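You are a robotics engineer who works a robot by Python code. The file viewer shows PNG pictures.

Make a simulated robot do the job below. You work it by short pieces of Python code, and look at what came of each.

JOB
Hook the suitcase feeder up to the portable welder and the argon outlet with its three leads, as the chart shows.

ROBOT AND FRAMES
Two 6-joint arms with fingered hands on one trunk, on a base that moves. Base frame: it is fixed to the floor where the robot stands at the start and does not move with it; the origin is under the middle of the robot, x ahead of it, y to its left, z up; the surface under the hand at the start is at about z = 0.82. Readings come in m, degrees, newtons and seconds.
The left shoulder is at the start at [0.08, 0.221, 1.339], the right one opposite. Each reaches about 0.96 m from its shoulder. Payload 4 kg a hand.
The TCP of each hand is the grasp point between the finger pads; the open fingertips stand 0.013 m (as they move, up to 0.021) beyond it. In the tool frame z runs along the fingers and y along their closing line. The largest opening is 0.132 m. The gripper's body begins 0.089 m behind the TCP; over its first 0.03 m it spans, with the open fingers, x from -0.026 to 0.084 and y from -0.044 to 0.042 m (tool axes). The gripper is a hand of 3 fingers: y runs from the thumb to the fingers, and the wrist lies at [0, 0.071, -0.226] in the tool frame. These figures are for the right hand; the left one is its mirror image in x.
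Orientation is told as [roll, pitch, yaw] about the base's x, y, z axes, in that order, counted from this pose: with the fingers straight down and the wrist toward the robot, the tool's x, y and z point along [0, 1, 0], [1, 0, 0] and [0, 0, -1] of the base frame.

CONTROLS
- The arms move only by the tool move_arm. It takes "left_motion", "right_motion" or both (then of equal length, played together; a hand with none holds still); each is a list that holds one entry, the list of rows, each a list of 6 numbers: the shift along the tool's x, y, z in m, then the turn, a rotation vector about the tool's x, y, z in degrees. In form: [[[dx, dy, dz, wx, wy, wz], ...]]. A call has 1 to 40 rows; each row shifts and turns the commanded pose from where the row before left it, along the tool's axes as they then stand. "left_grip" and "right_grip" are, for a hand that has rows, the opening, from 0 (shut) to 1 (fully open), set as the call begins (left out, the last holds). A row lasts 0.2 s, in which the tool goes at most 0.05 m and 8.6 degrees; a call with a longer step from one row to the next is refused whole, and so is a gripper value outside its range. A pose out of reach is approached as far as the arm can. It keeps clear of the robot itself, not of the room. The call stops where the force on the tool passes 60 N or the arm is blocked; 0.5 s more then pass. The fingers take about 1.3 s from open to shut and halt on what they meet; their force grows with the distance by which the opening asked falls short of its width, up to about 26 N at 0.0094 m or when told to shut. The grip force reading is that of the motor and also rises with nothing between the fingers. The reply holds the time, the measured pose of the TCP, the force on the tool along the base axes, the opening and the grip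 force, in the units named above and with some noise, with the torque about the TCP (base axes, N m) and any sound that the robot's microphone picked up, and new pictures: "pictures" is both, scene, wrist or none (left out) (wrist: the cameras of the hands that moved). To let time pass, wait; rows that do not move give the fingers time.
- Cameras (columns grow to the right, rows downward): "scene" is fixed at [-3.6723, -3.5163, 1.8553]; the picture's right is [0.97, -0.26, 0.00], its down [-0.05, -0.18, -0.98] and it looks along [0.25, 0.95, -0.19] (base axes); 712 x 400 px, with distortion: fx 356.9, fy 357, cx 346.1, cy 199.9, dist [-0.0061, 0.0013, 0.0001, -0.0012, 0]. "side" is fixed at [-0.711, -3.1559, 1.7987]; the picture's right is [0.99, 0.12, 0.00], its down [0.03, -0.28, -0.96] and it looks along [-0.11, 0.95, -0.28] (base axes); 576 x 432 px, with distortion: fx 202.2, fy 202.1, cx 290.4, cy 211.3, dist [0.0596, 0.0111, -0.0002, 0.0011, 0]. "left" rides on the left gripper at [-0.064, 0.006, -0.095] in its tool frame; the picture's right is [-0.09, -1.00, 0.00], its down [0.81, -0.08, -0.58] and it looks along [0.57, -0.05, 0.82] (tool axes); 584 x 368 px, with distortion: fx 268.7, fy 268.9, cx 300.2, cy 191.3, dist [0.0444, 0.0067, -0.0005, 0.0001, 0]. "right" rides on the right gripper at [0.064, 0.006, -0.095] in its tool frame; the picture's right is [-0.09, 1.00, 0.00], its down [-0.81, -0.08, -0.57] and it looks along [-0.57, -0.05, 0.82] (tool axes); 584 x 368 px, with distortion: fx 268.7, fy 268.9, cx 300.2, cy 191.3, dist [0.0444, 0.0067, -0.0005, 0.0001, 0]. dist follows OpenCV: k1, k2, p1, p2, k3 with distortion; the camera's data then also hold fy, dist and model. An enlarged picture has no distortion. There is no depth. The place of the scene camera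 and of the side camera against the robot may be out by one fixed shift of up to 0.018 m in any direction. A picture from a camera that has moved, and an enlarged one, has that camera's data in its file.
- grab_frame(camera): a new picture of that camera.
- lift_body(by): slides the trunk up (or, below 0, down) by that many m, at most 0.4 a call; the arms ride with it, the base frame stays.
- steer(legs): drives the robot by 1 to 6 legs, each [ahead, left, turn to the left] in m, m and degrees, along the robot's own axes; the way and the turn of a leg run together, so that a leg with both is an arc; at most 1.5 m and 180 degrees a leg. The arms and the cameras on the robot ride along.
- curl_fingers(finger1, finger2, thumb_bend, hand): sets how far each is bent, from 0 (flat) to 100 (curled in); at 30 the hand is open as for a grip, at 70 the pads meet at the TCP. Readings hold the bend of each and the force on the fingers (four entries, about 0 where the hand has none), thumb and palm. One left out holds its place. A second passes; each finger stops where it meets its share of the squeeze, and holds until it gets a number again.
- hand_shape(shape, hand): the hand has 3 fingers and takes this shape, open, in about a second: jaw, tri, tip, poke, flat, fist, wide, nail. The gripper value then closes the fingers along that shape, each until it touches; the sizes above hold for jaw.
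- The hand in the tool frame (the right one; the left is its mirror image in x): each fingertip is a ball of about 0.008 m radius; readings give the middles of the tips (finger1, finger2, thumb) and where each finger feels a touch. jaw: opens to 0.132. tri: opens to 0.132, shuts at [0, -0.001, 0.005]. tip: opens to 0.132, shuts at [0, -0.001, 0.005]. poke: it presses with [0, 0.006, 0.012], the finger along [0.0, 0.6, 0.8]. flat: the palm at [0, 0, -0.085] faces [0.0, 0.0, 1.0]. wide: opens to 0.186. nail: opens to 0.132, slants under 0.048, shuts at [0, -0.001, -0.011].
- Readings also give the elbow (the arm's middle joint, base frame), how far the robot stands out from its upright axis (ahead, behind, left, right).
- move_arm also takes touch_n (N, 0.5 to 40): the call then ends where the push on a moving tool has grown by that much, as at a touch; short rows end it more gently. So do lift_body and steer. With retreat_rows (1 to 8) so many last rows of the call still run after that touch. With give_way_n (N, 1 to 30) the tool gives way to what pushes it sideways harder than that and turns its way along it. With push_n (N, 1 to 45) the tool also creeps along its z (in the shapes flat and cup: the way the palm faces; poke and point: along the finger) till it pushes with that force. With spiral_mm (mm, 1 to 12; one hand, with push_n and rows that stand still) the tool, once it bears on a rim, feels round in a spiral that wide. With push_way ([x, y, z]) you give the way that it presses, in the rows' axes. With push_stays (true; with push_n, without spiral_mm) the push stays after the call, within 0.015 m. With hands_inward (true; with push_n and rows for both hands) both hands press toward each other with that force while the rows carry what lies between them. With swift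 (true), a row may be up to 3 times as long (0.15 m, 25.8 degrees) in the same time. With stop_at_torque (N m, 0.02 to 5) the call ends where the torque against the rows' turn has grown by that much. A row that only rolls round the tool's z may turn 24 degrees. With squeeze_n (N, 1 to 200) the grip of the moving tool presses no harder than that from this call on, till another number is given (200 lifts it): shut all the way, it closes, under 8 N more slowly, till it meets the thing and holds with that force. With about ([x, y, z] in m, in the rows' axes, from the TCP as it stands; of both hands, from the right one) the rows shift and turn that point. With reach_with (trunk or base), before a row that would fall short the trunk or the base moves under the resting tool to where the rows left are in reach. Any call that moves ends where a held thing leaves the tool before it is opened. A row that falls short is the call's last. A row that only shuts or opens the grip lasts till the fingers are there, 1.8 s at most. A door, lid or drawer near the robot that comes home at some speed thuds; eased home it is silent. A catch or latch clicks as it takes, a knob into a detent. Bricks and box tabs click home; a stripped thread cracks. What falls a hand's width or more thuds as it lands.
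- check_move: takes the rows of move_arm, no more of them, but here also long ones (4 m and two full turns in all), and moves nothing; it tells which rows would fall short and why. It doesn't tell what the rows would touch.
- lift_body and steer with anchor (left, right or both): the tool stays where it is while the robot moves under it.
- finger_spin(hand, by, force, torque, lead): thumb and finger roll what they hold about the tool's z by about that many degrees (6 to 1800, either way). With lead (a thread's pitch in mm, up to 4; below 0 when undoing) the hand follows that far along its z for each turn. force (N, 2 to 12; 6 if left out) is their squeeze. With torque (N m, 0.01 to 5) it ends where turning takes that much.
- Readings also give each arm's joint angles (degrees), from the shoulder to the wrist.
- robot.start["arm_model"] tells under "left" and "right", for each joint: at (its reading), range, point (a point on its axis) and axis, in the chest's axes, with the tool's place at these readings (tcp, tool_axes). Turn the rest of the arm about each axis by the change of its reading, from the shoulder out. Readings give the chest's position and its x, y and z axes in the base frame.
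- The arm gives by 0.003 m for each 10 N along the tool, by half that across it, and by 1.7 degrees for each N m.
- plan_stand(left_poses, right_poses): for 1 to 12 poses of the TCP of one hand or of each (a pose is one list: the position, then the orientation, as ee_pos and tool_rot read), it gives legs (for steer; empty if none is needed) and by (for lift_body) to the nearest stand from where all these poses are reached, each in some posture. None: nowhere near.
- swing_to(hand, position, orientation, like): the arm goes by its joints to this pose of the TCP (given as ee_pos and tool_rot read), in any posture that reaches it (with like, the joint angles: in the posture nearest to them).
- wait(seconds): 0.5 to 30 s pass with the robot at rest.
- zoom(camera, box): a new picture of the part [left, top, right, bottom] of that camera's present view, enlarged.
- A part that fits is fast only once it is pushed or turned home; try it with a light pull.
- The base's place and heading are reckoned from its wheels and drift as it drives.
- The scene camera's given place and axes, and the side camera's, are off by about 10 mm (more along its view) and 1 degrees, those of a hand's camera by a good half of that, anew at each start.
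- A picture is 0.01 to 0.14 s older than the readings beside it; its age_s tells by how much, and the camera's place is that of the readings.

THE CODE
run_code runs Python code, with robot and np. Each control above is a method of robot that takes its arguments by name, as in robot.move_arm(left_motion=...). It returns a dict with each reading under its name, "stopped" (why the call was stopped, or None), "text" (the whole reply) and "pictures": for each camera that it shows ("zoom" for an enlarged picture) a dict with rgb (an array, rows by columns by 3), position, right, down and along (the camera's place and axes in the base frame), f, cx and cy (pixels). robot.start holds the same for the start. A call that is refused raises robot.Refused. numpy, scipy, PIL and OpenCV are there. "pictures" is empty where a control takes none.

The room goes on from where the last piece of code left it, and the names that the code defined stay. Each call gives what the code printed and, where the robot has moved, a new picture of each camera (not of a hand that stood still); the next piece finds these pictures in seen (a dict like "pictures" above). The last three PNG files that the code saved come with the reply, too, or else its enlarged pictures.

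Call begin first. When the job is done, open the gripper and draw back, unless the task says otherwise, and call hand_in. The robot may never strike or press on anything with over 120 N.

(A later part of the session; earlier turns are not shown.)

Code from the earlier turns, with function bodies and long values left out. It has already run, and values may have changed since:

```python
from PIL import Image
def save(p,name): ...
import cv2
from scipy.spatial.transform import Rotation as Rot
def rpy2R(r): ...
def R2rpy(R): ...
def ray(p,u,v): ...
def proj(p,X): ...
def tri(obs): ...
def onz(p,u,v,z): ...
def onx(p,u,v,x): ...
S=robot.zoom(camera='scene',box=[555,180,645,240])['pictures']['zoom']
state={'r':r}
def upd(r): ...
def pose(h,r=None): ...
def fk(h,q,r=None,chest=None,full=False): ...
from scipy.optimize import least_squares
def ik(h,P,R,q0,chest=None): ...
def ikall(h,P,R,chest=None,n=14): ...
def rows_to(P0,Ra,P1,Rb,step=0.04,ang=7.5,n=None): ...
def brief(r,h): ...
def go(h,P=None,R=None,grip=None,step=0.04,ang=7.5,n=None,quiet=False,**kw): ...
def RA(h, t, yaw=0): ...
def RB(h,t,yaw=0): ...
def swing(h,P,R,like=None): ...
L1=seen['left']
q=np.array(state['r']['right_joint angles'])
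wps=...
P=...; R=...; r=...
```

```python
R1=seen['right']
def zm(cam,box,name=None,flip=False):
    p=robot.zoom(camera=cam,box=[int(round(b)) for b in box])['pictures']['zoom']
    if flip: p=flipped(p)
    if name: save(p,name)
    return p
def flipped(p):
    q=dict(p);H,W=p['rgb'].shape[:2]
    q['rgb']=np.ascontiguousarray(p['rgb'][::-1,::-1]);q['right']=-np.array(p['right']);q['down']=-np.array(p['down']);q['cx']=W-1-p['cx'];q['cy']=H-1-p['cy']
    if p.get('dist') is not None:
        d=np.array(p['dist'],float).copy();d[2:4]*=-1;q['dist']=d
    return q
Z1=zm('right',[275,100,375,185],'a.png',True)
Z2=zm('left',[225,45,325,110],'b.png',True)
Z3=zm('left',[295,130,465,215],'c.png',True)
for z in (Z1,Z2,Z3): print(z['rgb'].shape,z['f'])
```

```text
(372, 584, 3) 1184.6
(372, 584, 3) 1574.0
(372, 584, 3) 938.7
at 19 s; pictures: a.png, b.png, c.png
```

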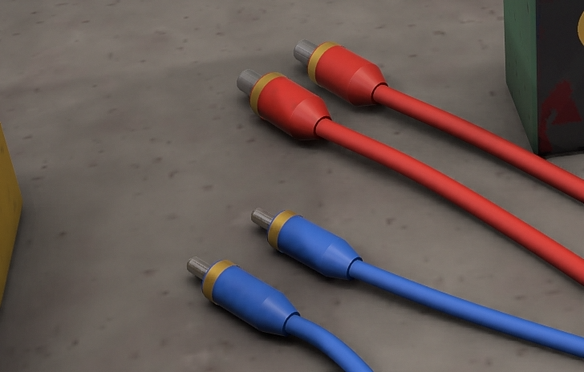

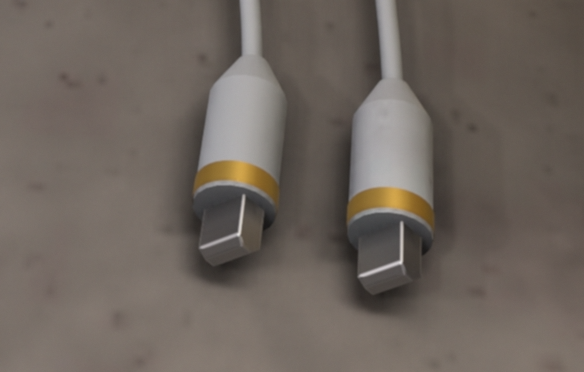

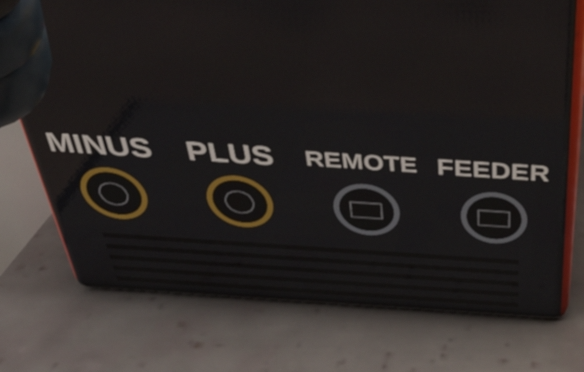

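```python
print('gas',tri([(L1,52,94),(R1,475,25)]))
print('power',tri([(L1,109,100),(R1,548,9)]))
print('feeder front right top',tri([(L1,-20,178),(R1,483,122)]))
for n,u,v in [('b1',337,119),('b2',320,130),('r1',325,161),('r2',313,169),('redloop',88,12),('outlet bl',271,150),('outlet br',205,158),('feeder bottom back',388,141),('feeder bottom front',419,0)]:
    print(n,onz(R1,u,v,0.82+(0.01 if len(n)==2 else 0)))
for n,u,v in [('g1',258,80),('g2',285,85),('loop',262,190),('welder bl',444,142),('welder br',301,137),('feeder bl',205,81),('feeder br',53,64),('edge1',560,28),('edge2',260,3)]:
    print(n,onz(L1,u,v,0.82+(0.01 if len(n)==2 else 0)))
print(L1['position'],R1['position'])
```

```text
gas (array([ 0.324, -0.056,  0.898]), [0.0019, 0.0019])
power (array([0.324, 0.016, 0.898]), [0.002, 0.002])
feeder front right top (array([ 0.348, -0.08 ,  1.022]), [0.0063, 0.0063])
b1 [ 0.507 -0.203  0.83 ]
b2 [ 0.531 -0.237  0.83 ]
r1 [ 0.64  -0.233  0.83 ]
r2 [ 0.667 -0.264  0.83 ]
redloop [ 0.276 -0.508  0.82 ]
outlet bl [ 0.585 -0.35   0.82 ]
outlet br [ 0.582 -0.502  0.82 ]
feeder bottom back [ 0.61  -0.089  0.82 ]
feeder bottom front [ 0.327 -0.095  0.82 ]
g1 [0.314 0.215 0.83 ]
g2 [0.318 0.258 0.83 ]
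loop [0.632 0.209 0.82 ]
welder bl [0.418 0.574 0.82 ]
welder br [0.436 0.293 0.82 ]
feeder bl [0.333 0.127 0.82 ]
feeder br [ 0.335 -0.099  0.82 ]
edge1 [0.212 0.611 0.82 ]
edge2 [0.214 0.221 0.82 ]
[0.059 0.273 1.216] [ 0.114 -0.247  1.2  ]
at 19 s; pictures: none, as the robot has not moved
```

```python
r=upd(robot.lift_body(by=-0.12));brief(r,'left');brief(r,'right')
go('right',[0.2,-0.08,1.02],RA('right',25))
go('left',[0.2,0.25,1.02],RA('left',25))
def gf(cam,name=None,flip=True):
    p=robot.grab_frame(camera=cam)['pictures'][cam]
    if flip: p=flipped(p)
    if name: save(p,name)
    return p
R2=gf('right','a.png');L2=gf('left','b.png')
```

```text
left t 21.1 pos [0.1501, 0.2806, 1.03] rot [19.9, -0.3, -90.2] F [-0.4, 0.2, 0.3] T [-0.01, 0.02, -0.02] open 0.1319 gf 0.0 q [-1.9, -0.3, 0.0, 124.6, -41.5, -101.8, -98.0] stopped None
  >> stops so far: 1
right t 21.1 pos [0.2112, -0.257, 1.0227] rot [-25.9, -1.5, 87.3] F [0.5, 0.2, 0.4] T [0.0, -0.02, -0.02] open 0.1319 gf 0.1 q [-5.0, 5.1, 0.0, 115.4, -42.1, -98.3, -87.3] stopped None
  >> stops so far: 1
right t 22.6 pos [0.2006, -0.0793, 1.0196] rot [-24.7, -0.2, 89.9] F [-0.9, 1.4, -0.2] T [0.02, -0.01, 0.0] open 0.1319 gf 0.0 q [-29.4, 11.0, 0.0, 107.1, -50.2, -111.1, -73.4] stopped None
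  >> right joints allow a turn about the tool's z of: [0.0, -100.0]
  >> stops so far: 1
left t 23.6 pos [0.1994, 0.2507, 1.0216] rot [25.0, 0.2, -89.9] F [-1.0, -0.2, 0.1] T [0.0, -0.05, -0.02] open 0.1319 gf 0.1 q [-6.7, 3.3, 0.0, 117.1, -43.4, -97.9, -89.1] stopped None
  >> left joints allow a turn about the tool's z of: [80.0, -20.0]
  >> stops so far: 1
at 24 s; pictures: scene, right, left, side, a.png, b.png
```

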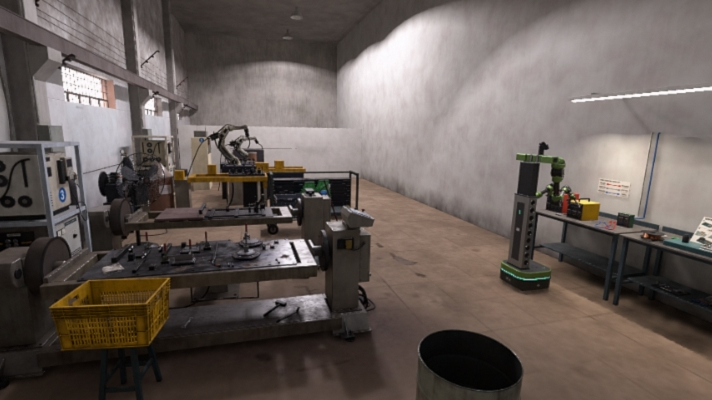

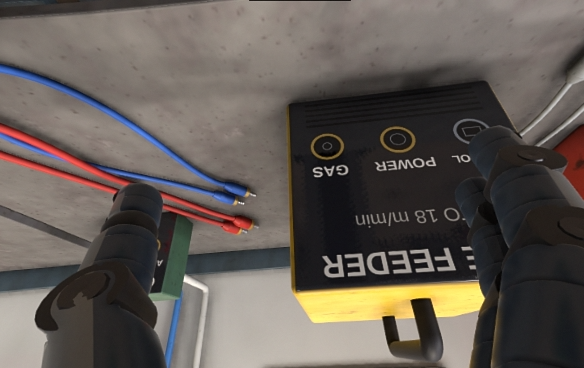

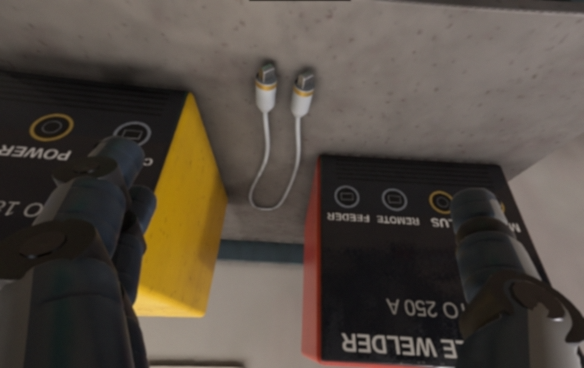

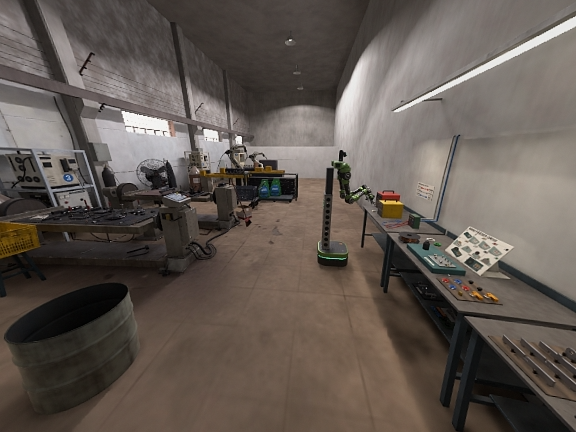

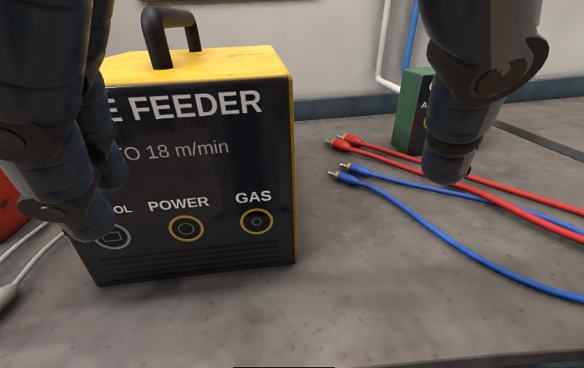

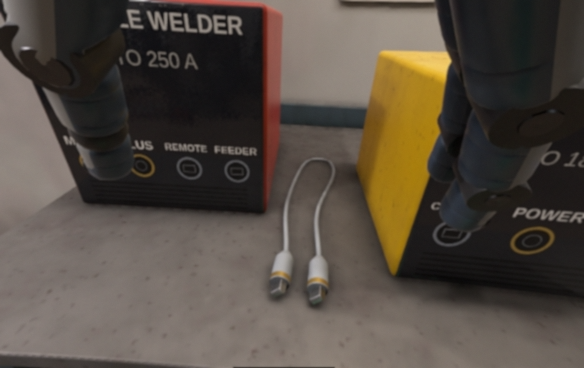

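```python
from scipy import ndimage as ndi
def camnow(cam):
    return robot.grab_frame(camera=cam)['pictures'][cam]
def zoom_at(cam,X,half=0.03,base=None,name=None,flip=True):
    base=base or camnow(cam)
    u,v=proj(base,X)[0];d=(np.array(X)-base['position'])@base['along']
    hp=max(half/d*base['f'],20);H,W=base['rgb'].shape[:2]
    if d<0 or not(0<u<W and 0<v<H): return None
    box=[max(0,u-hp*1.57),max(0,v-hp),min(W,u+hp*1.57),min(H,v+hp)]
    return zm(cam,box,name,flip)
def rectify(p,X,e1,e2,half=0.025,res=0.0002):
    n=int(half/res);a=np.arange(-n,n+1)*res
    A,B=np.meshgrid(a,a)
    pts=np.array(X)+A.reshape(-1,1)*e1+B.reshape(-1,1)*e2
    c=pts-np.array(p['position']);c=np.stack([c@p['right'],c@p['down'],c@p['along']],1)
    if p.get('dist') is None: uv=c[:,:2]/c[:,2:]*p['f']+[p['cx'],p['cy']]
    else: uv=proj(p,pts)
    uv=uv.reshape(2*n+1,2*n+1,2).astype(np.float32)
    return cv2.remap(p['rgb'],uv[...,0],uv[...,1],cv2.INTER_LINEAR),n
def findring(p,X,yaw=0,Rr=0.0155,half=0.032,res=0.0002):
    e1=np.array([np.sin(np.radians(yaw)),-np.cos(np.radians(yaw)),0]);e2=np.array([0,0,-1.])
    im,n=rectify(p,X,e1,e2,half,res)
    g=im.astype(np.float32).max(2);g=np.minimum(g,np.percentile(g,93))
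    best=None
    for rr in Rr*np.array([.9,.95,1,1.05,1.1]):
        m=int((rr+0.004)/res);yy,xx=np.mgrid[-m:m+1,-m:m+1];d=(np.hypot(xx,yy)*res-rr)/0.0013
        k=((1-d*d)*np.exp(-d*d/2)).astype(np.float32);k-=k.mean()
        s=cv2.matchTemplate(g,k,cv2.TM_CCOEFF_NORMED);_,mx,_,loc=cv2.minMaxLoc(s)
        if best is None or mx>best[0]: best=(mx,loc[0]+m,loc[1]+m,rr)
    sc,cx,cy,rr=best
    gs=ndi.gaussian_filter(im.astype(np.float32).max(2),1.5)
    pts=[]
    for a in np.radians(np.arange(0,360,5)):
        t=np.arange(rr-0.0035,rr+0.0035,res/2)/res
        v=ndi.map_coordinates(gs,[cy+t*np.sin(a),cx+t*np.cos(a)],order=1)
        lo=max(v[:6].mean(),v[-6:].mean());w=np.clip(v-(lo+v.max())/2,0,None)
        if v.max()-lo>12: 
            tt=(w*t).sum()/w.sum();pts.append([cx+tt*np.cos(a),cy+tt*np.sin(a)])
    pts=np.array(pts,np.float32)
    if len(pts)<50: return None,im
    (ex,ey),(a1,a2),an=cv2.fitEllipse(pts)
    Xc=np.array(X)+(ex-n)*res*e1+(ey-n)*res*e2
    im=im.copy();cv2.ellipse(im,((ex,ey),(a1,a2),an),(255,0,255),1);cv2.circle(im,(int(round(ex)),int(round(ey))),2,(0,255,0),-1)
    return dict(X=Xc,score=sc,d=(a1*res,a2*res),n=len(pts)),im
SOCK={'GAS':[0.326,-0.056,0.898],'POWER':[0.326,0.016,0.898],'CONTROL':[0.326,0.088,0.898]}
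print(tri([(L1,321,162),(L2,237,171)]),tri([(L1,357,165),(L2,189,168)]),tri([(L1,393,167),(L2,142,166)]),tri([(L1,162,105),(L2,451,234)]))
print(tri([(R1,252,179),(S,489,264)]),onz(R1,252,179,0.898),onz(R1,219,183,0.898))
ims=[]
for cam,k in (('right','GAS'),('right','POWER'),('left','POWER')):
    z=zoom_at(cam,SOCK[k]);o,im=findring(z,SOCK[k]);print(k,o);ims.append(im)
Image.fromarray(np.hstack(ims)).save('a.png')
```

```text
(array([0.414, 0.328, 0.902]), [0.0019, 0.0019]) (array([0.415, 0.393, 0.901]), [0.001, 0.001]) (array([0.415, 0.458, 0.899]), [0.0008, 0.0008]) (array([0.322, 0.089, 0.902]), [0.0007, 0.0007])
(array([ 0.572, -0.381,  0.851]), [0.0429, 0.0429]) [ 0.574 -0.389  0.898] [ 0.573 -0.459  0.898]
GAS {'X': array([ 0.326, -0.056,  0.896]), 'score': 0.7141109704971313, 'd': (0.03149794921875, 0.03169864196777344), 'n': 72}
POWER {'X': array([0.326, 0.017, 0.896]), 'score': 0.7011458873748779, 'd': (0.031503488159179686, 0.031731231689453125), 'n': 72}
POWER {'X': array([0.326, 0.017, 0.901]), 'score': 0.7489104866981506, 'd': (0.0307127197265625, 0.030995108032226566), 'n': 72}
at 24 s; pictures: a.png
```

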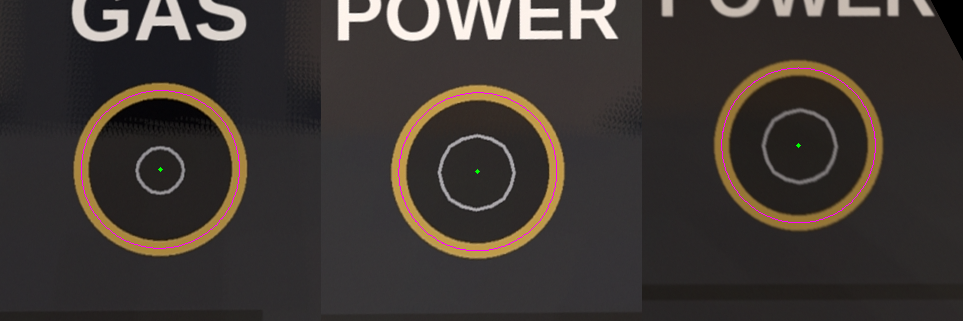

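```python
SOCK.update({'FEEDER':[0.415,0.328,0.899],'REMOTE':[0.415,0.393,0.899],'PLUS':[0.415,0.458,0.899],'MINUS':[0.415,0.523,0.899],'ARGON':[0.574,-0.389,0.898],'AIR':[0.574,-0.459,0.898]})
OBS=[]
import os,glob
def collect(cam,keys):
    r=upd(robot.wait(seconds=0.5));P,R=pose(cam)
    base=camnow(cam);got=[]
    for k in keys:
        z=zoom_at(cam,SOCK[k],base=base,half=0.035)
        if z is None: continue
        o,im=findring(z,SOCK[k])
        if o and o['score']>0.55 and o['n']>=68 and abs(o['d'][0]-o['d'][1])<0.002:
            d=o['X']-z['position'];d/=np.linalg.norm(d)
            Rc=np.stack([base['right'],base['down'],base['along']],1)
            U,_,Vt=np.linalg.svd(Rc);Rc=U@Vt
            OBS.append(dict(cam=cam,k=k,o=np.array(z['position']),d=d,Rc=Rc,P=P,R=R,dia=np.mean(o['d']),dist=np.linalg.norm(o['X']-z['position'])))
            got.append((k,o['X'].round(4).tolist(),round(np.mean(o['d']),4)))
    print(cam,got)
FK_=['GAS','POWER','CONTROL'];WK=['FEEDER','REMOTE','PLUS','MINUS'];OK_=['ARGON','AIR']
collect('right',FK_+OK_);collect('left',FK_+WK)
def RR(h,t,yaw=0,roll=0):
    # roll: lean about the base x axis (before yaw)
    return Rot.from_euler('z',yaw,degrees=True).as_matrix()@Rot.from_euler('x',roll,degrees=True).as_matrix()@RA(h,t)
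go('left',[0.18,0.42,1.02],RR('left',25),quiet=True);collect('left',FK_+WK)
for P,a in [([0.22,-0.03,0.94],(25,0,0)),([0.22,-0.06,0.95],(50,0,0)),([0.2,-0.14,0.95],(35,25,0)),([0.2,-0.02,0.96],(35,-25,0)),([0.2,-0.05,0.97],(35,0,-25)),([0.2,-0.05,0.97],(35,0,25))]:
    r=go('right',P,RR('right',*a));collect('right',FK_+OK_)
    if r['stopped']: break
save(gf('right'),'a.png')
```

```text
right [('GAS', [0.326, -0.0561, 0.8962], np.float64(0.0316)), ('POWER', [0.326, 0.0166, 0.8957], np.float64(0.0316))]
left [('POWER', [0.326, 0.0169, 0.9008], np.float64(0.0309)), ('FEEDER', [0.415, 0.3273, 0.9031], np.float64(0.0308)), ('REMOTE', [0.415, 0.3926, 0.9021], np.float64(0.0311))]
left [('FEEDER', [0.415, 0.3318, 0.9018], np.float64(0.0307)), ('REMOTE', [0.415, 0.3963, 0.901], np.float64(0.0309)), ('PLUS', [0.415, 0.4617, 0.9001], np.float64(0.0312)), ('MINUS', [0.415, 0.5279, 0.8993], np.float64(0.0316))]
right t 29.3 pos [0.2168, -0.032, 0.9386] rot [-25.0, 0.2, 90.3] F [0.6, -0.3, -0.5] T [-0.02, 0.01, 0.03] open 0.1319 gf 0.0 q [-33.6, 13.5, 0.0, 89.8, -47.6, -103.8, -59.3] stopped None
  >> right joints allow a turn about the tool's z of: [20.0, -110.0]
  >> stops so far: 1
right [('GAS', [0.326, -0.0559, 0.8974], np.float64(0.0314)), ('POWER', [0.326, 0.0164, 0.8968], np.float64(0.0314))]
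right t 31.1 pos [0.2201, -0.0565, 0.9519] rot [-50.1, 0.0, 90.0] F [0.4, -0.3, 0.6] T [0.0, -0.02, 0.01] open 0.1319 gf 0.0 q [-36.5, 1.5, 0.0, 96.9, -60.1, -88.7, -38.4] stopped None
  >> right joints allow a turn about the tool's z of: [220.0, -110.0]
  >> stops so far: 1
right [('GAS', [0.326, -0.0572, 0.8977], np.float64(0.0316)), ('POWER', [0.326, 0.0156, 0.897], np.float64(0.0316)), ('AIR', [0.574, -0.4592, 0.9001], np.float64(0.0309))]
right t 33.1 pos [0.2017, -0.1427, 0.9478] rot [-35.3, -0.1, 115.1] F [0.7, 0.7, 0.1] T [0.0, 0.03, 0.0] open 0.1319 gf 0.1 q [-14.9, -7.0, 0.0, 111.9, -36.6, -68.3, -84.6] stopped None
  >> right joints allow a turn about the tool's z of: [90.0, -60.0]
  >> stops so far: 1
right [('GAS', [0.326, -0.0553, 0.8971], np.float64(0.0318)), ('POWER', [0.326, 0.0181, 0.8964], np.float64(0.0318)), ('ARGON', [0.574, -0.3901, 0.8999], np.float64(0.0311))]
right t 35.4 pos [0.2009, -0.0363, 0.957] rot [-35.2, -0.1, 71.8] F [0.7, -1.3, 0.4] T [-0.02, -0.05, 0.02] open 0.1319 gf 0.0 q [-38.4, 13.7, 0.0, 89.1, -52.9, -115.0, -38.6] stopped None
  >> right hand out of reach, approached as far as the arm can: row 7 (row 7: joint 5 at its end (1 is at the shoulder); short by 0.017 m and 7.0 degrees)
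  >> right joints allow a turn about the tool's z of: [0.0, -130.0]
  >> stops so far: 1
right [('GAS', [0.326, -0.0566, 0.8981], np.float64(0.0313)), ('POWER', [0.326, 0.0155, 0.8976], np.float64(0.0314)), ('ARGON', [0.574, -0.3867, 0.8988], np.float64(0.0308)), ('AIR', [0.574, -0.4577, 0.8992], np.float64(0.0308))]
right t 37.5 pos [0.2009, -0.0508, 0.97] rot [-34.6, 25.1, 89.9] F [0.1, -0.2, 0.2] T [0.01, 0.02, 0.03] open 0.1319 gf 0.0 q [-42.6, 12.5, 0.0, 85.4, -74.2, -107.0, -60.4] stopped None
  >> right joints allow a turn about the tool's z of: [10.0, -110.0]
  >> stops so far: 1
right [('GAS', [0.326, -0.0561, 0.8953], np.float64(0.0316)), ('POWER', [0.326, 0.0165, 0.8948], np.float64(0.0315)), ('ARGON', [0.574, -0.3884, 0.8965], np.float64(0.031)), ('AIR', [0.574, -0.4599, 0.897], np.float64(0.031))]
right t 39.9 pos [0.1983, -0.0493, 0.9707] rot [-34.9, -25.1, 90.0] F [1.0, -0.1, 0.3] T [-0.04, -0.01, 0.01] open 0.1319 gf 0.1 q [-24.8, 0.0, 0.0, 110.8, -28.1, -92.9, -51.6] stopped None
  >> right joints allow a turn about the tool's z of: [230.0, -100.0]
  >> stops so far: 1
right [('GAS', [0.326, -0.0567, 0.899], np.float64(0.0314)), ('POWER', [0.326, 0.0156, 0.8984], np.float64(0.0314)), ('CONTROL', [0.326, 0.0883, 0.8978], np.float64(0.0315))]
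at 40 s; pictures: scene, right, left, side, a.png
```

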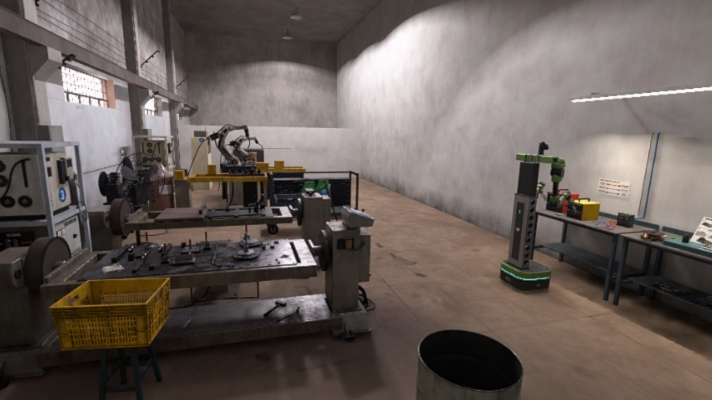

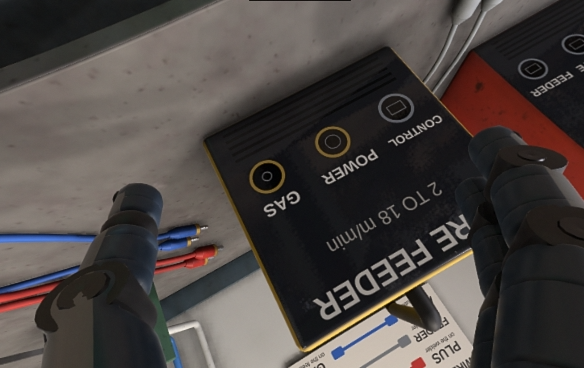

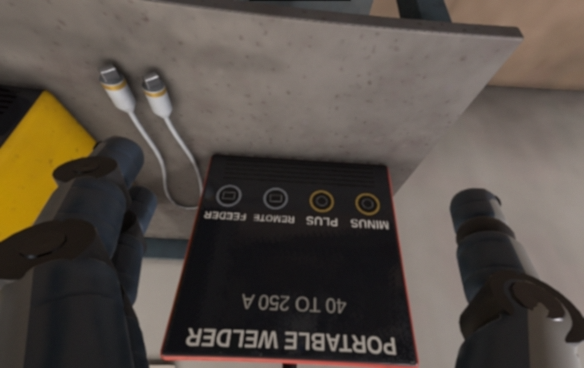

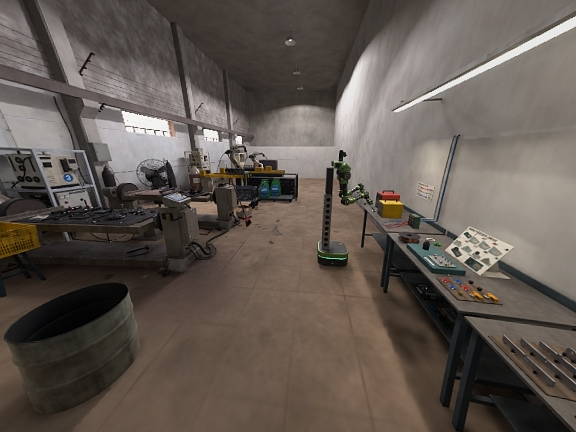

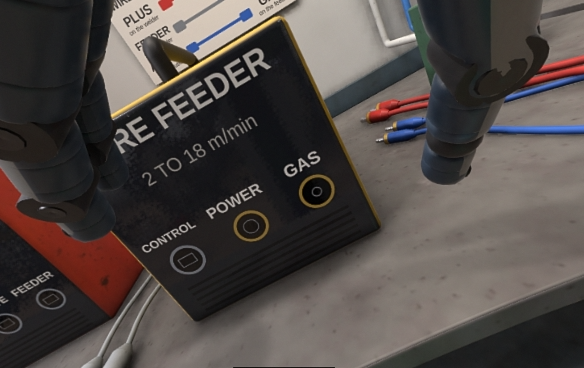

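```python
go('right',[0.2,-0.3,1.0],RR('right',30),quiet=True);collect('right',FK_+OK_)
go('right',[0.33,-0.38,0.98],RR('right',35),quiet=True);collect('right',FK_+OK_)
go('right',[0.2,-0.33,1.02],RR('right',30),quiet=True)
for P,a in [([0.3,0.42,0.95],(25,0,0)),([0.3,0.40,0.95],(50,0,0)),([0.27,0.47,0.96],(35,-25,0)),([0.27,0.35,0.96],(35,20,0)),([0.27,0.4,0.98],(35,0,-25)),([0.27,0.4,0.98],(35,0,25)),([0.2,0.2,0.97],(35,-25,0)),([0.21,0.09,0.96],(35,0,0)),([0.21,0.05,0.96],(40,0,-20))]:
    r=go('left',P,RR('left',*a),quiet=True);print(r['left_ee_pos'],r['left_joint angles'],r['stopped']);collect('left',FK_+WK)
    if r['stopped']: break
save(gf('left'),'a.png')
```

```text
right [('GAS', [0.326, -0.0543, 0.8953], np.float64(0.0317)), ('ARGON', [0.574, -0.3901, 0.8977], np.float64(0.0311)), ('AIR', [0.574, -0.4617, 0.8981], np.float64(0.031))]
right [('ARGON', [0.574, -0.3906, 0.8967], np.float64(0.0311)), ('AIR', [0.574, -0.4622, 0.8973], np.float64(0.031))]
[0.2986, 0.4206, 0.9457] [15.2, 17.0, 0.0, 86.4, -34.4, -72.3, -94.5] None
left [('FEEDER', [0.415, 0.3303, 0.904], np.float64(0.03)), ('REMOTE', [0.415, 0.3936, 0.9032], np.float64(0.0304)), ('PLUS', [0.415, 0.4581, 0.9024], np.float64(0.0308)), ('MINUS', [0.415, 0.5237, 0.9015], np.float64(0.0313))]
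[0.3026, 0.4012, 0.9534] [15.5, 4.5, 0.0, 93.7, -38.0, -48.7, -73.6] None
left [('FEEDER', [0.415, 0.3294, 0.9023], np.float64(0.0305)), ('REMOTE', [0.415, 0.3938, 0.9017], np.float64(0.0309)), ('PLUS', [0.415, 0.4594, 0.9011], np.float64(0.0313)), ('MINUS', [0.415, 0.5261, 0.9005], np.float64(0.0317))]
[0.2683, 0.4718, 0.9586] [31.8, 12.1, 0.0, 91.7, 1.2, -52.7, -133.8] None
left [('CONTROL', [0.326, 0.0941, 0.9013], np.float64(0.0303)), ('FEEDER', [0.415, 0.3339, 0.9028], np.float64(0.03)), ('REMOTE', [0.415, 0.3967, 0.9022], np.float64(0.0304)), ('PLUS', [0.415, 0.4606, 0.9016], np.float64(0.0308)), ('MINUS', [0.415, 0.5256, 0.901], np.float64(0.0312))]
[0.2691, 0.3478, 0.962] [2.1, 9.4, 0.0, 95.8, -48.4, -87.2, -64.6] None
left [('FEEDER', [0.415, 0.3277, 0.9019], np.float64(0.0307)), ('REMOTE', [0.415, 0.3929, 0.9009], np.float64(0.0311)), ('PLUS', [0.415, 0.4592, 0.8999], np.float64(0.0315)), ('MINUS', [0.415, 0.5267, 0.8989], np.float64(0.0319))]
[0.2731, 0.4025, 0.9789] [25.5, 12.5, 0.0, 96.8, -5.4, -76.7, -96.5] None
left [('FEEDER', [0.415, 0.3324, 0.9011], np.float64(0.0305)), ('REMOTE', [0.415, 0.3966, 0.9003], np.float64(0.0308)), ('PLUS', [0.415, 0.4617, 0.8995], np.float64(0.0312))]
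[0.268, 0.3994, 0.9811] [4.9, 4.3, 0.0, 97.4, -64.2, -64.2, -79.9] None
left [('FEEDER', [0.415, 0.3269, 0.9035], np.float64(0.0304)), ('REMOTE', [0.415, 0.3911, 0.9027], np.float64(0.0308)), ('PLUS', [0.415, 0.4565, 0.902], np.float64(0.0312)), ('MINUS', [0.415, 0.523, 0.9012], np.float64(0.0316))]
[0.197, 0.201, 0.9688] [-5.2, -8.4, 0.0, 117.2, -29.6, -66.6, -95.5] None
left [('POWER', [0.326, 0.015, 0.8996], np.float64(0.0309)), ('CONTROL', [0.326, 0.0862, 0.8997], np.float64(0.031)), ('REMOTE', [0.415, 0.3921, 0.9015], np.float64(0.0312))]
[0.2101, 0.0907, 0.962] [-30.2, 3.9, 0.0, 102.5, -52.0, -97.0, -57.8] None
left [('POWER', [0.326, 0.0139, 0.9005], np.float64(0.0312)), ('CONTROL', [0.326, 0.0859, 0.9004], np.float64(0.0313)), ('REMOTE', [0.415, 0.3919, 0.9011], np.float64(0.0316))]
[0.2124, 0.0494, 0.9604] [-28.1, 0.3, 0.0, 106.8, -35.9, -89.2, -46.1] None
left [('GAS', [0.326, -0.0561, 0.8993], np.float64(0.0314)), ('POWER', [0.326, 0.0161, 0.8991], np.float64(0.0314)), ('CONTROL', [0.326, 0.0884, 0.899], np.float64(0.0314))]
at 67 s; pictures: scene, right, left, side, a.png
```

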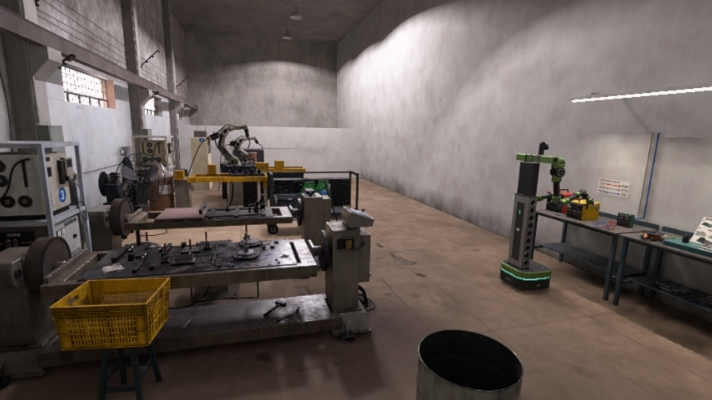

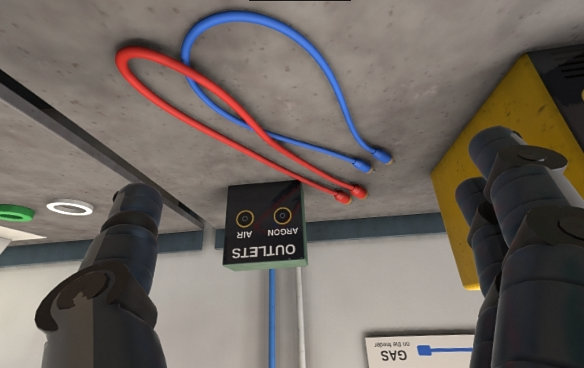

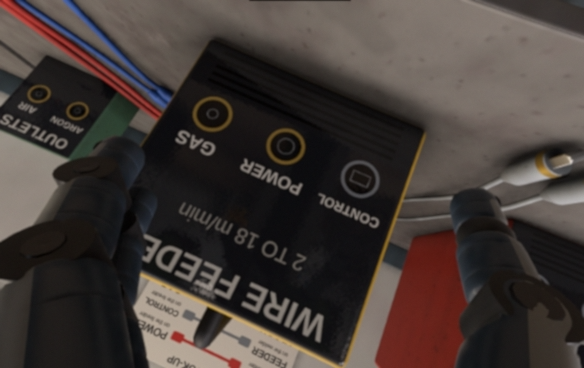

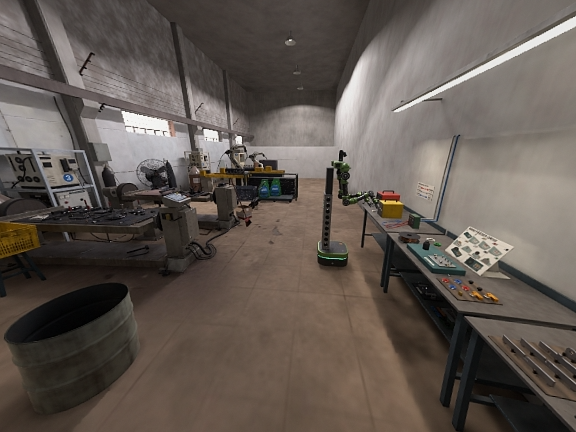

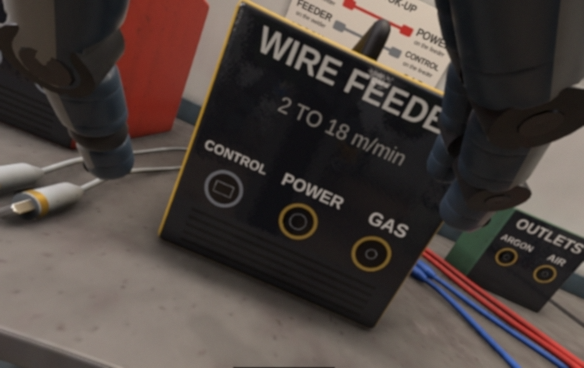

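```python
np.set_printoptions(precision=4,suppress=True,linewidth=160)
keys=sorted(set(o['k'] for o in OBS))
views=sorted(set((o['cam'],)+tuple(o['o'].round(5)) for o in OBS))
def resid(x):
    cal={'left':x[0:6],'right':x[6:12]};Xs={k:x[12+3*i:15+3*i] for i,k in enumerate(keys)}
    vv=x[12+3*len(keys):].reshape(-1,6)
    out=[]
    for o in OBS:
        c=cal[o['cam']];Rc=o['Rc'];v=vv[views.index((o['cam'],)+tuple(o['o'].round(5)))]
        oo=o['o']+Rc@c[:3]+v[:3];d=Rot.from_rotvec(v[3:]).apply(Rc@Rot.from_rotvec(c[3:]).as_matrix()@Rc.T@o['d'])
        w=Xs[o['k']]-oo;out+=list((w-d*(w@d))/0.0002)
    out+=list(x[0:3]/0.004)+list(x[3:6]/0.01)+list(x[6:9]/0.004)+list(x[9:12]/0.01)
    out+=list((vv[:,:3]/0.0004).ravel())+list((vv[:,3:]/0.001).ravel())
    return np.array(out)
x0=np.r_[np.zeros(12),np.concatenate([SOCK[k] for k in keys]),np.zeros(6*len(views))]
s=least_squares(resid,x0,x_scale=1e-3)
x=s.x;cov=np.linalg.inv(s.jac.T@s.jac);sd=np.sqrt(np.diag(cov))
print('rms',np.sqrt(np.mean(s.fun[:3*len(OBS)]**2)), np.sqrt(np.mean(s.fun[3*len(OBS)+12:]**2)))
print('left',x[:3],np.degrees(x[3:6]),sd[:3]);print('right',x[6:9],np.degrees(x[9:12]),sd[6:9])
for i,k in enumerate(keys): print(k,x[12+3*i:15+3*i],sd[12+3*i:15+3*i])
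CAL={'left':x[0:6].copy(),'right':x[6:12].copy()}
for i,k in enumerate(keys): SOCK[k]=x[12+3*i:15+3*i].copy()
```

```text
rms 0.20699202362744404 0.5079603923145524
left [ 0.0004 -0.0067  0.0006] [-0.4002 -0.6032 -0.0063] [0.0006 0.0007 0.0005]
right [-0.003  -0.0023  0.    ] [-0.1736 -0.2521  0.3486] [0.0007 0.0007 0.0007]
AIR [ 0.5745 -0.4674  0.8959] [0.0018 0.0009 0.001 ]
ARGON [ 0.5746 -0.3954  0.8958] [0.0015 0.0008 0.0009]
CONTROL [0.3243 0.0839 0.8959] [0.0007 0.0005 0.0006]
FEEDER [0.4208 0.3252 0.8952] [0.0007 0.0005 0.0006]
GAS [ 0.3244 -0.0601  0.896 ] [0.0006 0.0005 0.0005]
MINUS [0.4165 0.5235 0.8949] [0.0009 0.0006 0.0007]
PLUS [0.418  0.4574 0.895 ] [0.0008 0.0005 0.0006]
POWER [0.3243 0.012  0.8959] [0.0007 0.0005 0.0006]
REMOTE [0.4196 0.3913 0.895 ] [0.0007 0.0005 0.0006]
at 67 s; pictures: none, as the robot has not moved
```

```python
def cor(p,cam):
    if cam not in CAL: return p
    q=dict(p);Rc=np.stack([p['right'],p['down'],p['along']],1);U,_,Vt=np.linalg.svd(Rc);Rc=U@Vt
    c=CAL[cam];q['position']=np.array(p['position'])+Rc@c[:3];Rn=Rc@Rot.from_rotvec(c[3:]).as_matrix()
    q['right'],q['down'],q['along']=Rn[:,0],Rn[:,1],Rn[:,2];return q
def camnow(cam): return cor(robot.grab_frame(camera=cam)['pictures'][cam],cam)
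def zm(cam,box,name=None,flip=False):
    p=cor(robot.zoom(camera=cam,box=[int(round(b)) for b in box])['pictures']['zoom'],cam)
    if flip: p=flipped(p)
    if name: save(p,name)
    return p
def gf(cam,name=None,flip=True):
    p=camnow(cam)
    if flip: p=flipped(p)
    if name: save(p,name)
    return p
z=zoom_at('left',SOCK['CONTROL']);o,im1=findring(z,SOCK['CONTROL']);print(o)
go('left',[0.24,0.245,0.93],RR('left',10),quiet=True)
z=zoom_at('left',SOCK['FEEDER']);o,im2=findring(z,SOCK['FEEDER']);print(o)
Image.fromarray(np.hstack([im1,im2])).save('a.png')
G1=zoom_at('left',[0.31,0.235,0.83],half=0.04,name='b.png')
ims=[]
for h in ('left','right'):
    p=gf(h);P,R=pose(h);im=cv2.resize(p['rgb'],None,fx=2,fy=2,interpolation=cv2.INTER_CUBIC)
    for t in state['r'][h+'_fingertips']:
        X=P+R@np.array(t);d=X-p['position'];a=np.cross(d,[0,0,1]);a/=np.linalg.norm(a);b=np.cross(d,a);b/=np.linalg.norm(b)
        uv=proj(p,[X+0.008*(np.cos(w)*a+np.sin(w)*b) for w in np.linspace(0,6.283,40)])
        cv2.polylines(im,[np.int32(uv*2+1)],True,(255,255,0),1)
    ims.append(im[100:560])
Image.fromarray(np.vstack(ims)).save('c.png')
```

```text
{'X': array([0.3243, 0.0842, 0.8958]), 'score': 0.7235767245292664, 'd': (0.031061087036132813, 0.03111664733886719), 'n': 72}
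{'X': array([0.4208, 0.3253, 0.8938]), 'score': 0.7143382430076599, 'd': (0.03136276550292969, 0.03174999694824219), 'n': 72}
at 68 s; pictures: scene, left, side, a.png, b.png, c.png
```

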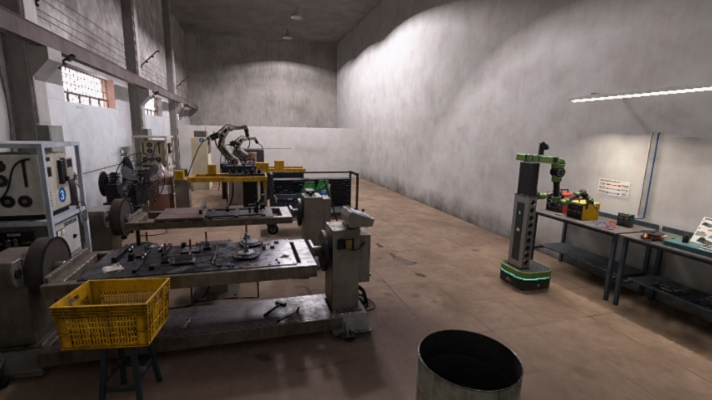

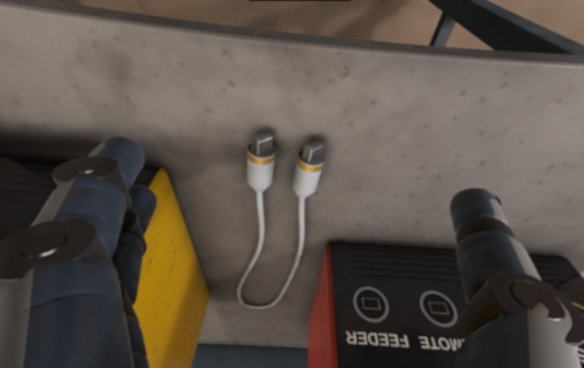

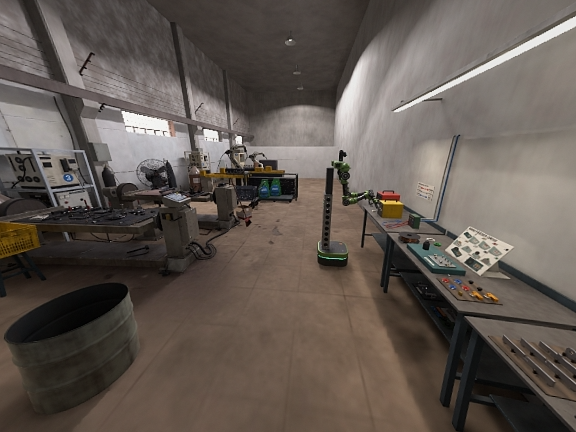

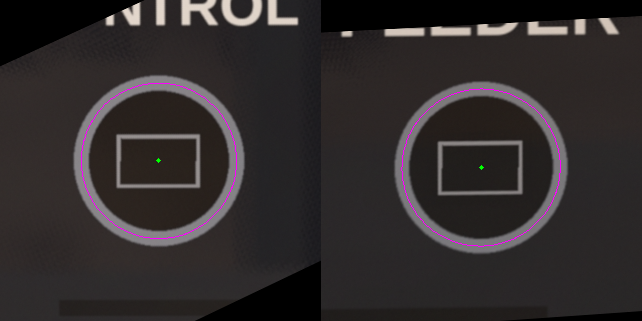

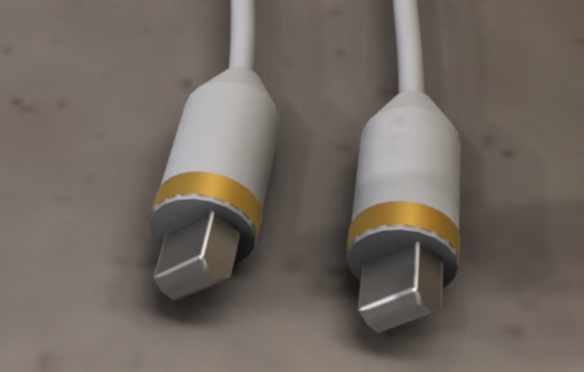

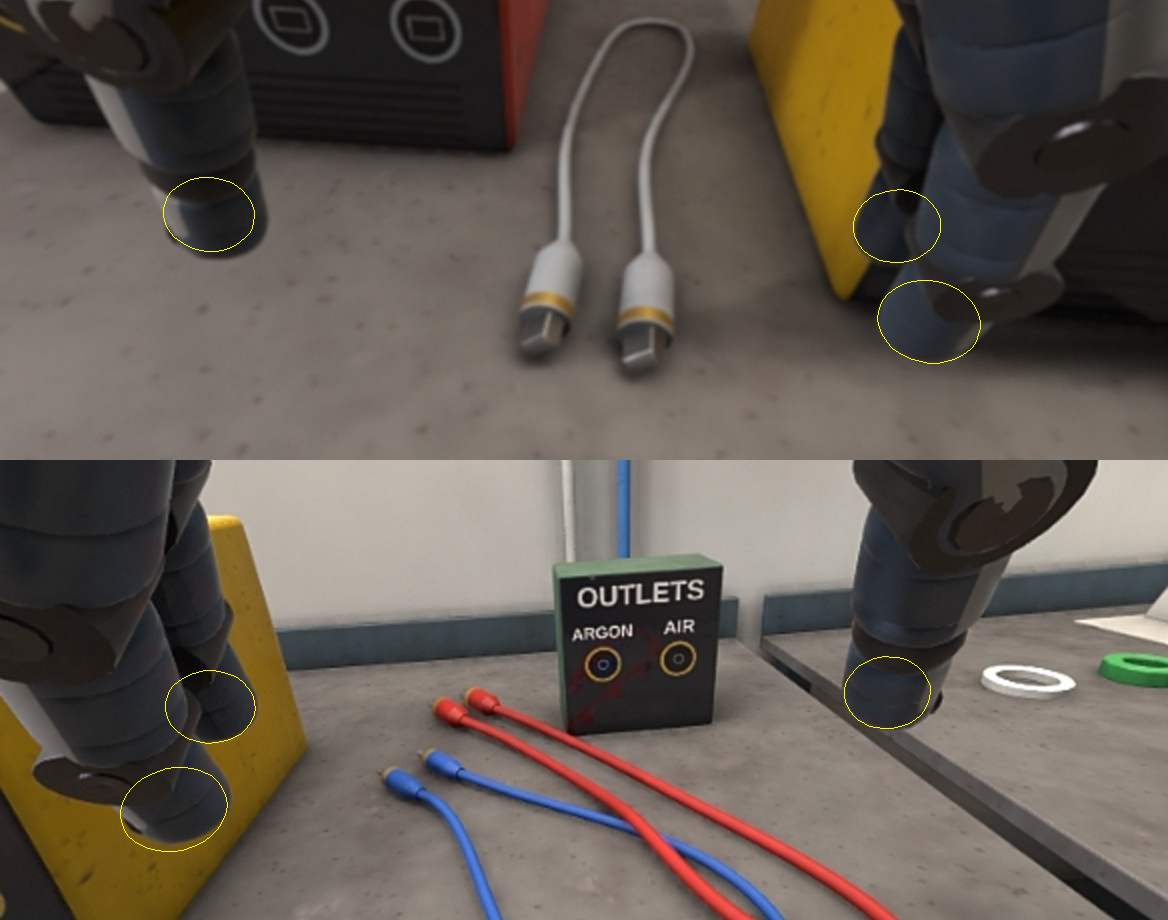

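```python
go('left',[0.32,0.25,0.915],RR('left',0))
G2=zoom_at('left',[0.31,0.235,0.83],half=0.045,name='a.png')
go('left',[0.27,0.30,0.90],RR('left',15,-60))
G3=zoom_at('left',[0.31,0.235,0.83],half=0.04,name='b.png')
```

```text
left t 69.4 pos [0.3199, 0.2484, 0.9144] rot [-0.1, 0.3, -89.8] F [0.1, -0.5, -0.1] T [0.01, -0.01, 0.02] open 0.1319 gf 0.1 q [-4.4, 35.2, 0.0, 55.7, -40.3, -93.8, -87.0] stopped None
  >> left joints allow a turn about the tool's z of: [80.0, -50.0]
  >> stops so far: 1
left t 71.8 pos [0.2701, 0.3016, 0.901] rot [15.1, 0.1, -149.8] F [0.7, 0.4, -0.3] T [0.0, 0.0, -0.01] open 0.1319 gf 0.0 q [12.1, 11.5, 0.0, 88.5, -0.7, -57.4, -156.1] stopped None
  >> left joints allow a turn about the tool's z of: [10.0, -110.0]
  >> stops so far: 1
at 72 s; pictures: scene, left, side, a.png, b.png
```

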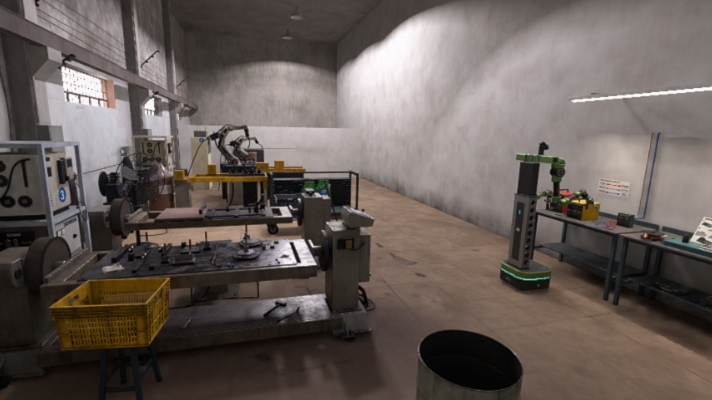

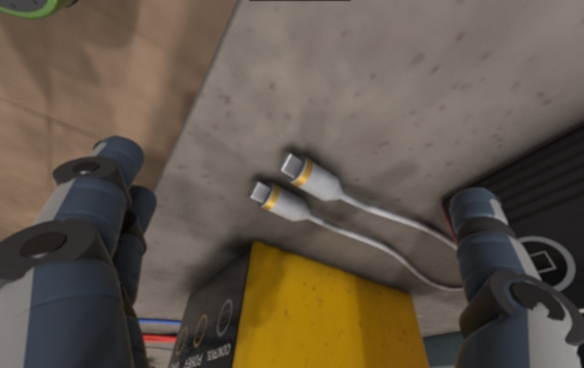

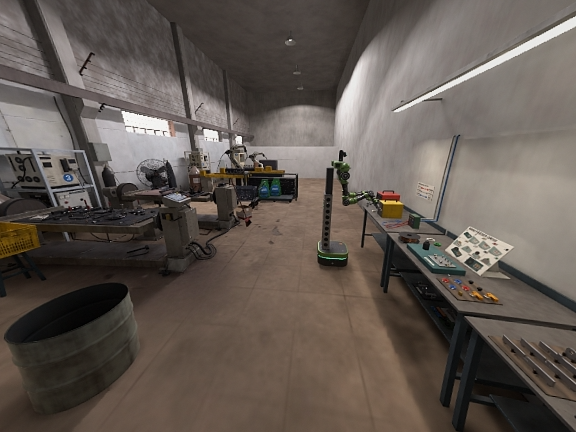

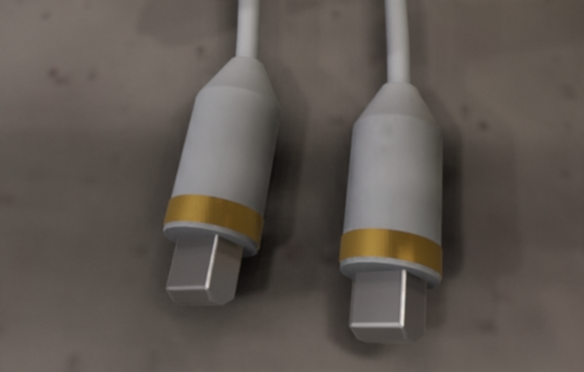

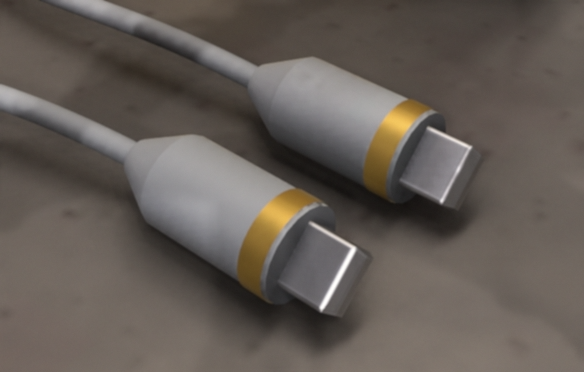

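```python
pts={'g2':{'A':[(212,212),(216,236),(310,223)],'B':[(204,258),(207,288),(355,248)],'C':[(156,276),(167,288),(321,308)],'J':[(241,74),(245,63),(130,154)]},
     'g1':{'A':[(417,241),(404,271),(428,127)],'B':[(415,290),(402,324),(470,147)],'C':[(360,309),(351,324),(442,202)],'J':[(411,98),(399,87),(254,76)]}}
T={}
for g in pts:
    for k,v in pts[g].items():
        X,e=tri([(p,*uv) for p,uv in zip((G1,G2,G3),v)]);T[g,k]=X;print(g,k,X,e)
    d=T[g,'B']-T[g,'C'];print('width',np.linalg.norm(d),'roll',np.degrees(np.arctan2(d[2],np.hypot(d[0],d[1]))),'pin',np.linalg.norm(T[g,'A']-T[g,'B']))
def plugframe(yaw,pitch,roll):
    # x: pin direction, y: wide side, pitch>0 nose down
    return Rot.from_euler('ZYX',[yaw,pitch,roll],degrees=True).as_matrix()
def wire(S0,F,m):
    w=np.linspace(0,2*np.pi,41);L=[]
    circ=lambda x,r:[S0+F@np.array([x,r*np.cos(a),r*np.sin(a)]) for a in w]
    L+= [circ(0,m['r']),circ(-m['L'],m['r']),circ(-m['L']-m['c'],m['rc'])]
    if 'w' in m:
        cs=[(1,1),(1,-1),(-1,-1),(-1,1),(1,1)]
        for x in (0,m['p']): L.append([S0+F@np.array([x,a*m['w']/2,b*m['h']/2]) for a,b in cs])
        for a,b in cs[:4]: L.append([S0+F@np.array([x,a*m['w']/2,b*m['h']/2]) for x in (0,m['p'])])
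    else: L+=[circ(0,m['rp']),circ(m['p'],m['rp'])]
    return L
def overlay(p,Ls,col=(0,255,0),im=None):
    im=p['rgb'].copy() if im is None else im
    for l in Ls: cv2.polylines(im,[np.int32(np.round(proj(p,np.array(l))*16))],False,col,1,cv2.LINE_AA,4)
    return im
```

```text
g2 A [0.2949 0.2508 0.8382] [0.0007, 0.0004, 0.0005]
g2 B [0.2842 0.2513 0.8378] [0.0009, 0.0006, 0.0008]
g2 C [0.285  0.2609 0.8292] [0.0008, 0.0005, 0.0007]
g2 J [0.3421 0.2491 0.8311] [0.0006, 0.0007, 0.0011]
width 0.012890087562389034 roll 41.56921869475755 pin 0.01071539576037969
g1 A [0.2914 0.21   0.8385] [0.0005, 0.0002, 0.0005]
g1 B [0.2808 0.2105 0.8379] [0.001, 0.0004, 0.0008]
g1 C [0.2813 0.2201 0.829 ] [0.0008, 0.0004, 0.0006]
g1 J [0.3383 0.209  0.8315] [0.0006, 0.0003, 0.0009]
width 0.013011588985680519 roll 42.77996115670786 pin 0.010569155280669951
at 72 s; pictures: none, as the robot has not moved
```

```python
MG=dict(r=0.0115,L=0.036,c=0.012,rc=0.0035,w=0.014,h=0.008,p=0.013)
GP={'g1':(np.array([0.2914,0.2125,0.8313]),plugframe(176.5,1,42)),'g2':(np.array([0.2949,0.2533,0.8313]),plugframe(175.5,1,42))}
ims=[]
for p in (G1,G2,G3):
    im=None
    for g in GP: im=overlay(p,wire(*GP[g],MG),im=im)
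    ims.append(im)
Image.fromarray(np.vstack(ims)).save('a.png')
z=robot.zoom(camera='scene',box=[535,175,595,225]); save(z['pictures']['zoom'],'b.png')
z=robot.zoom(camera='side',box=[340,178,400,225]); save(z['pictures']['zoom'],'c.png')
```

```text
at 72 s; pictures: a.png, b.png, c.png
```

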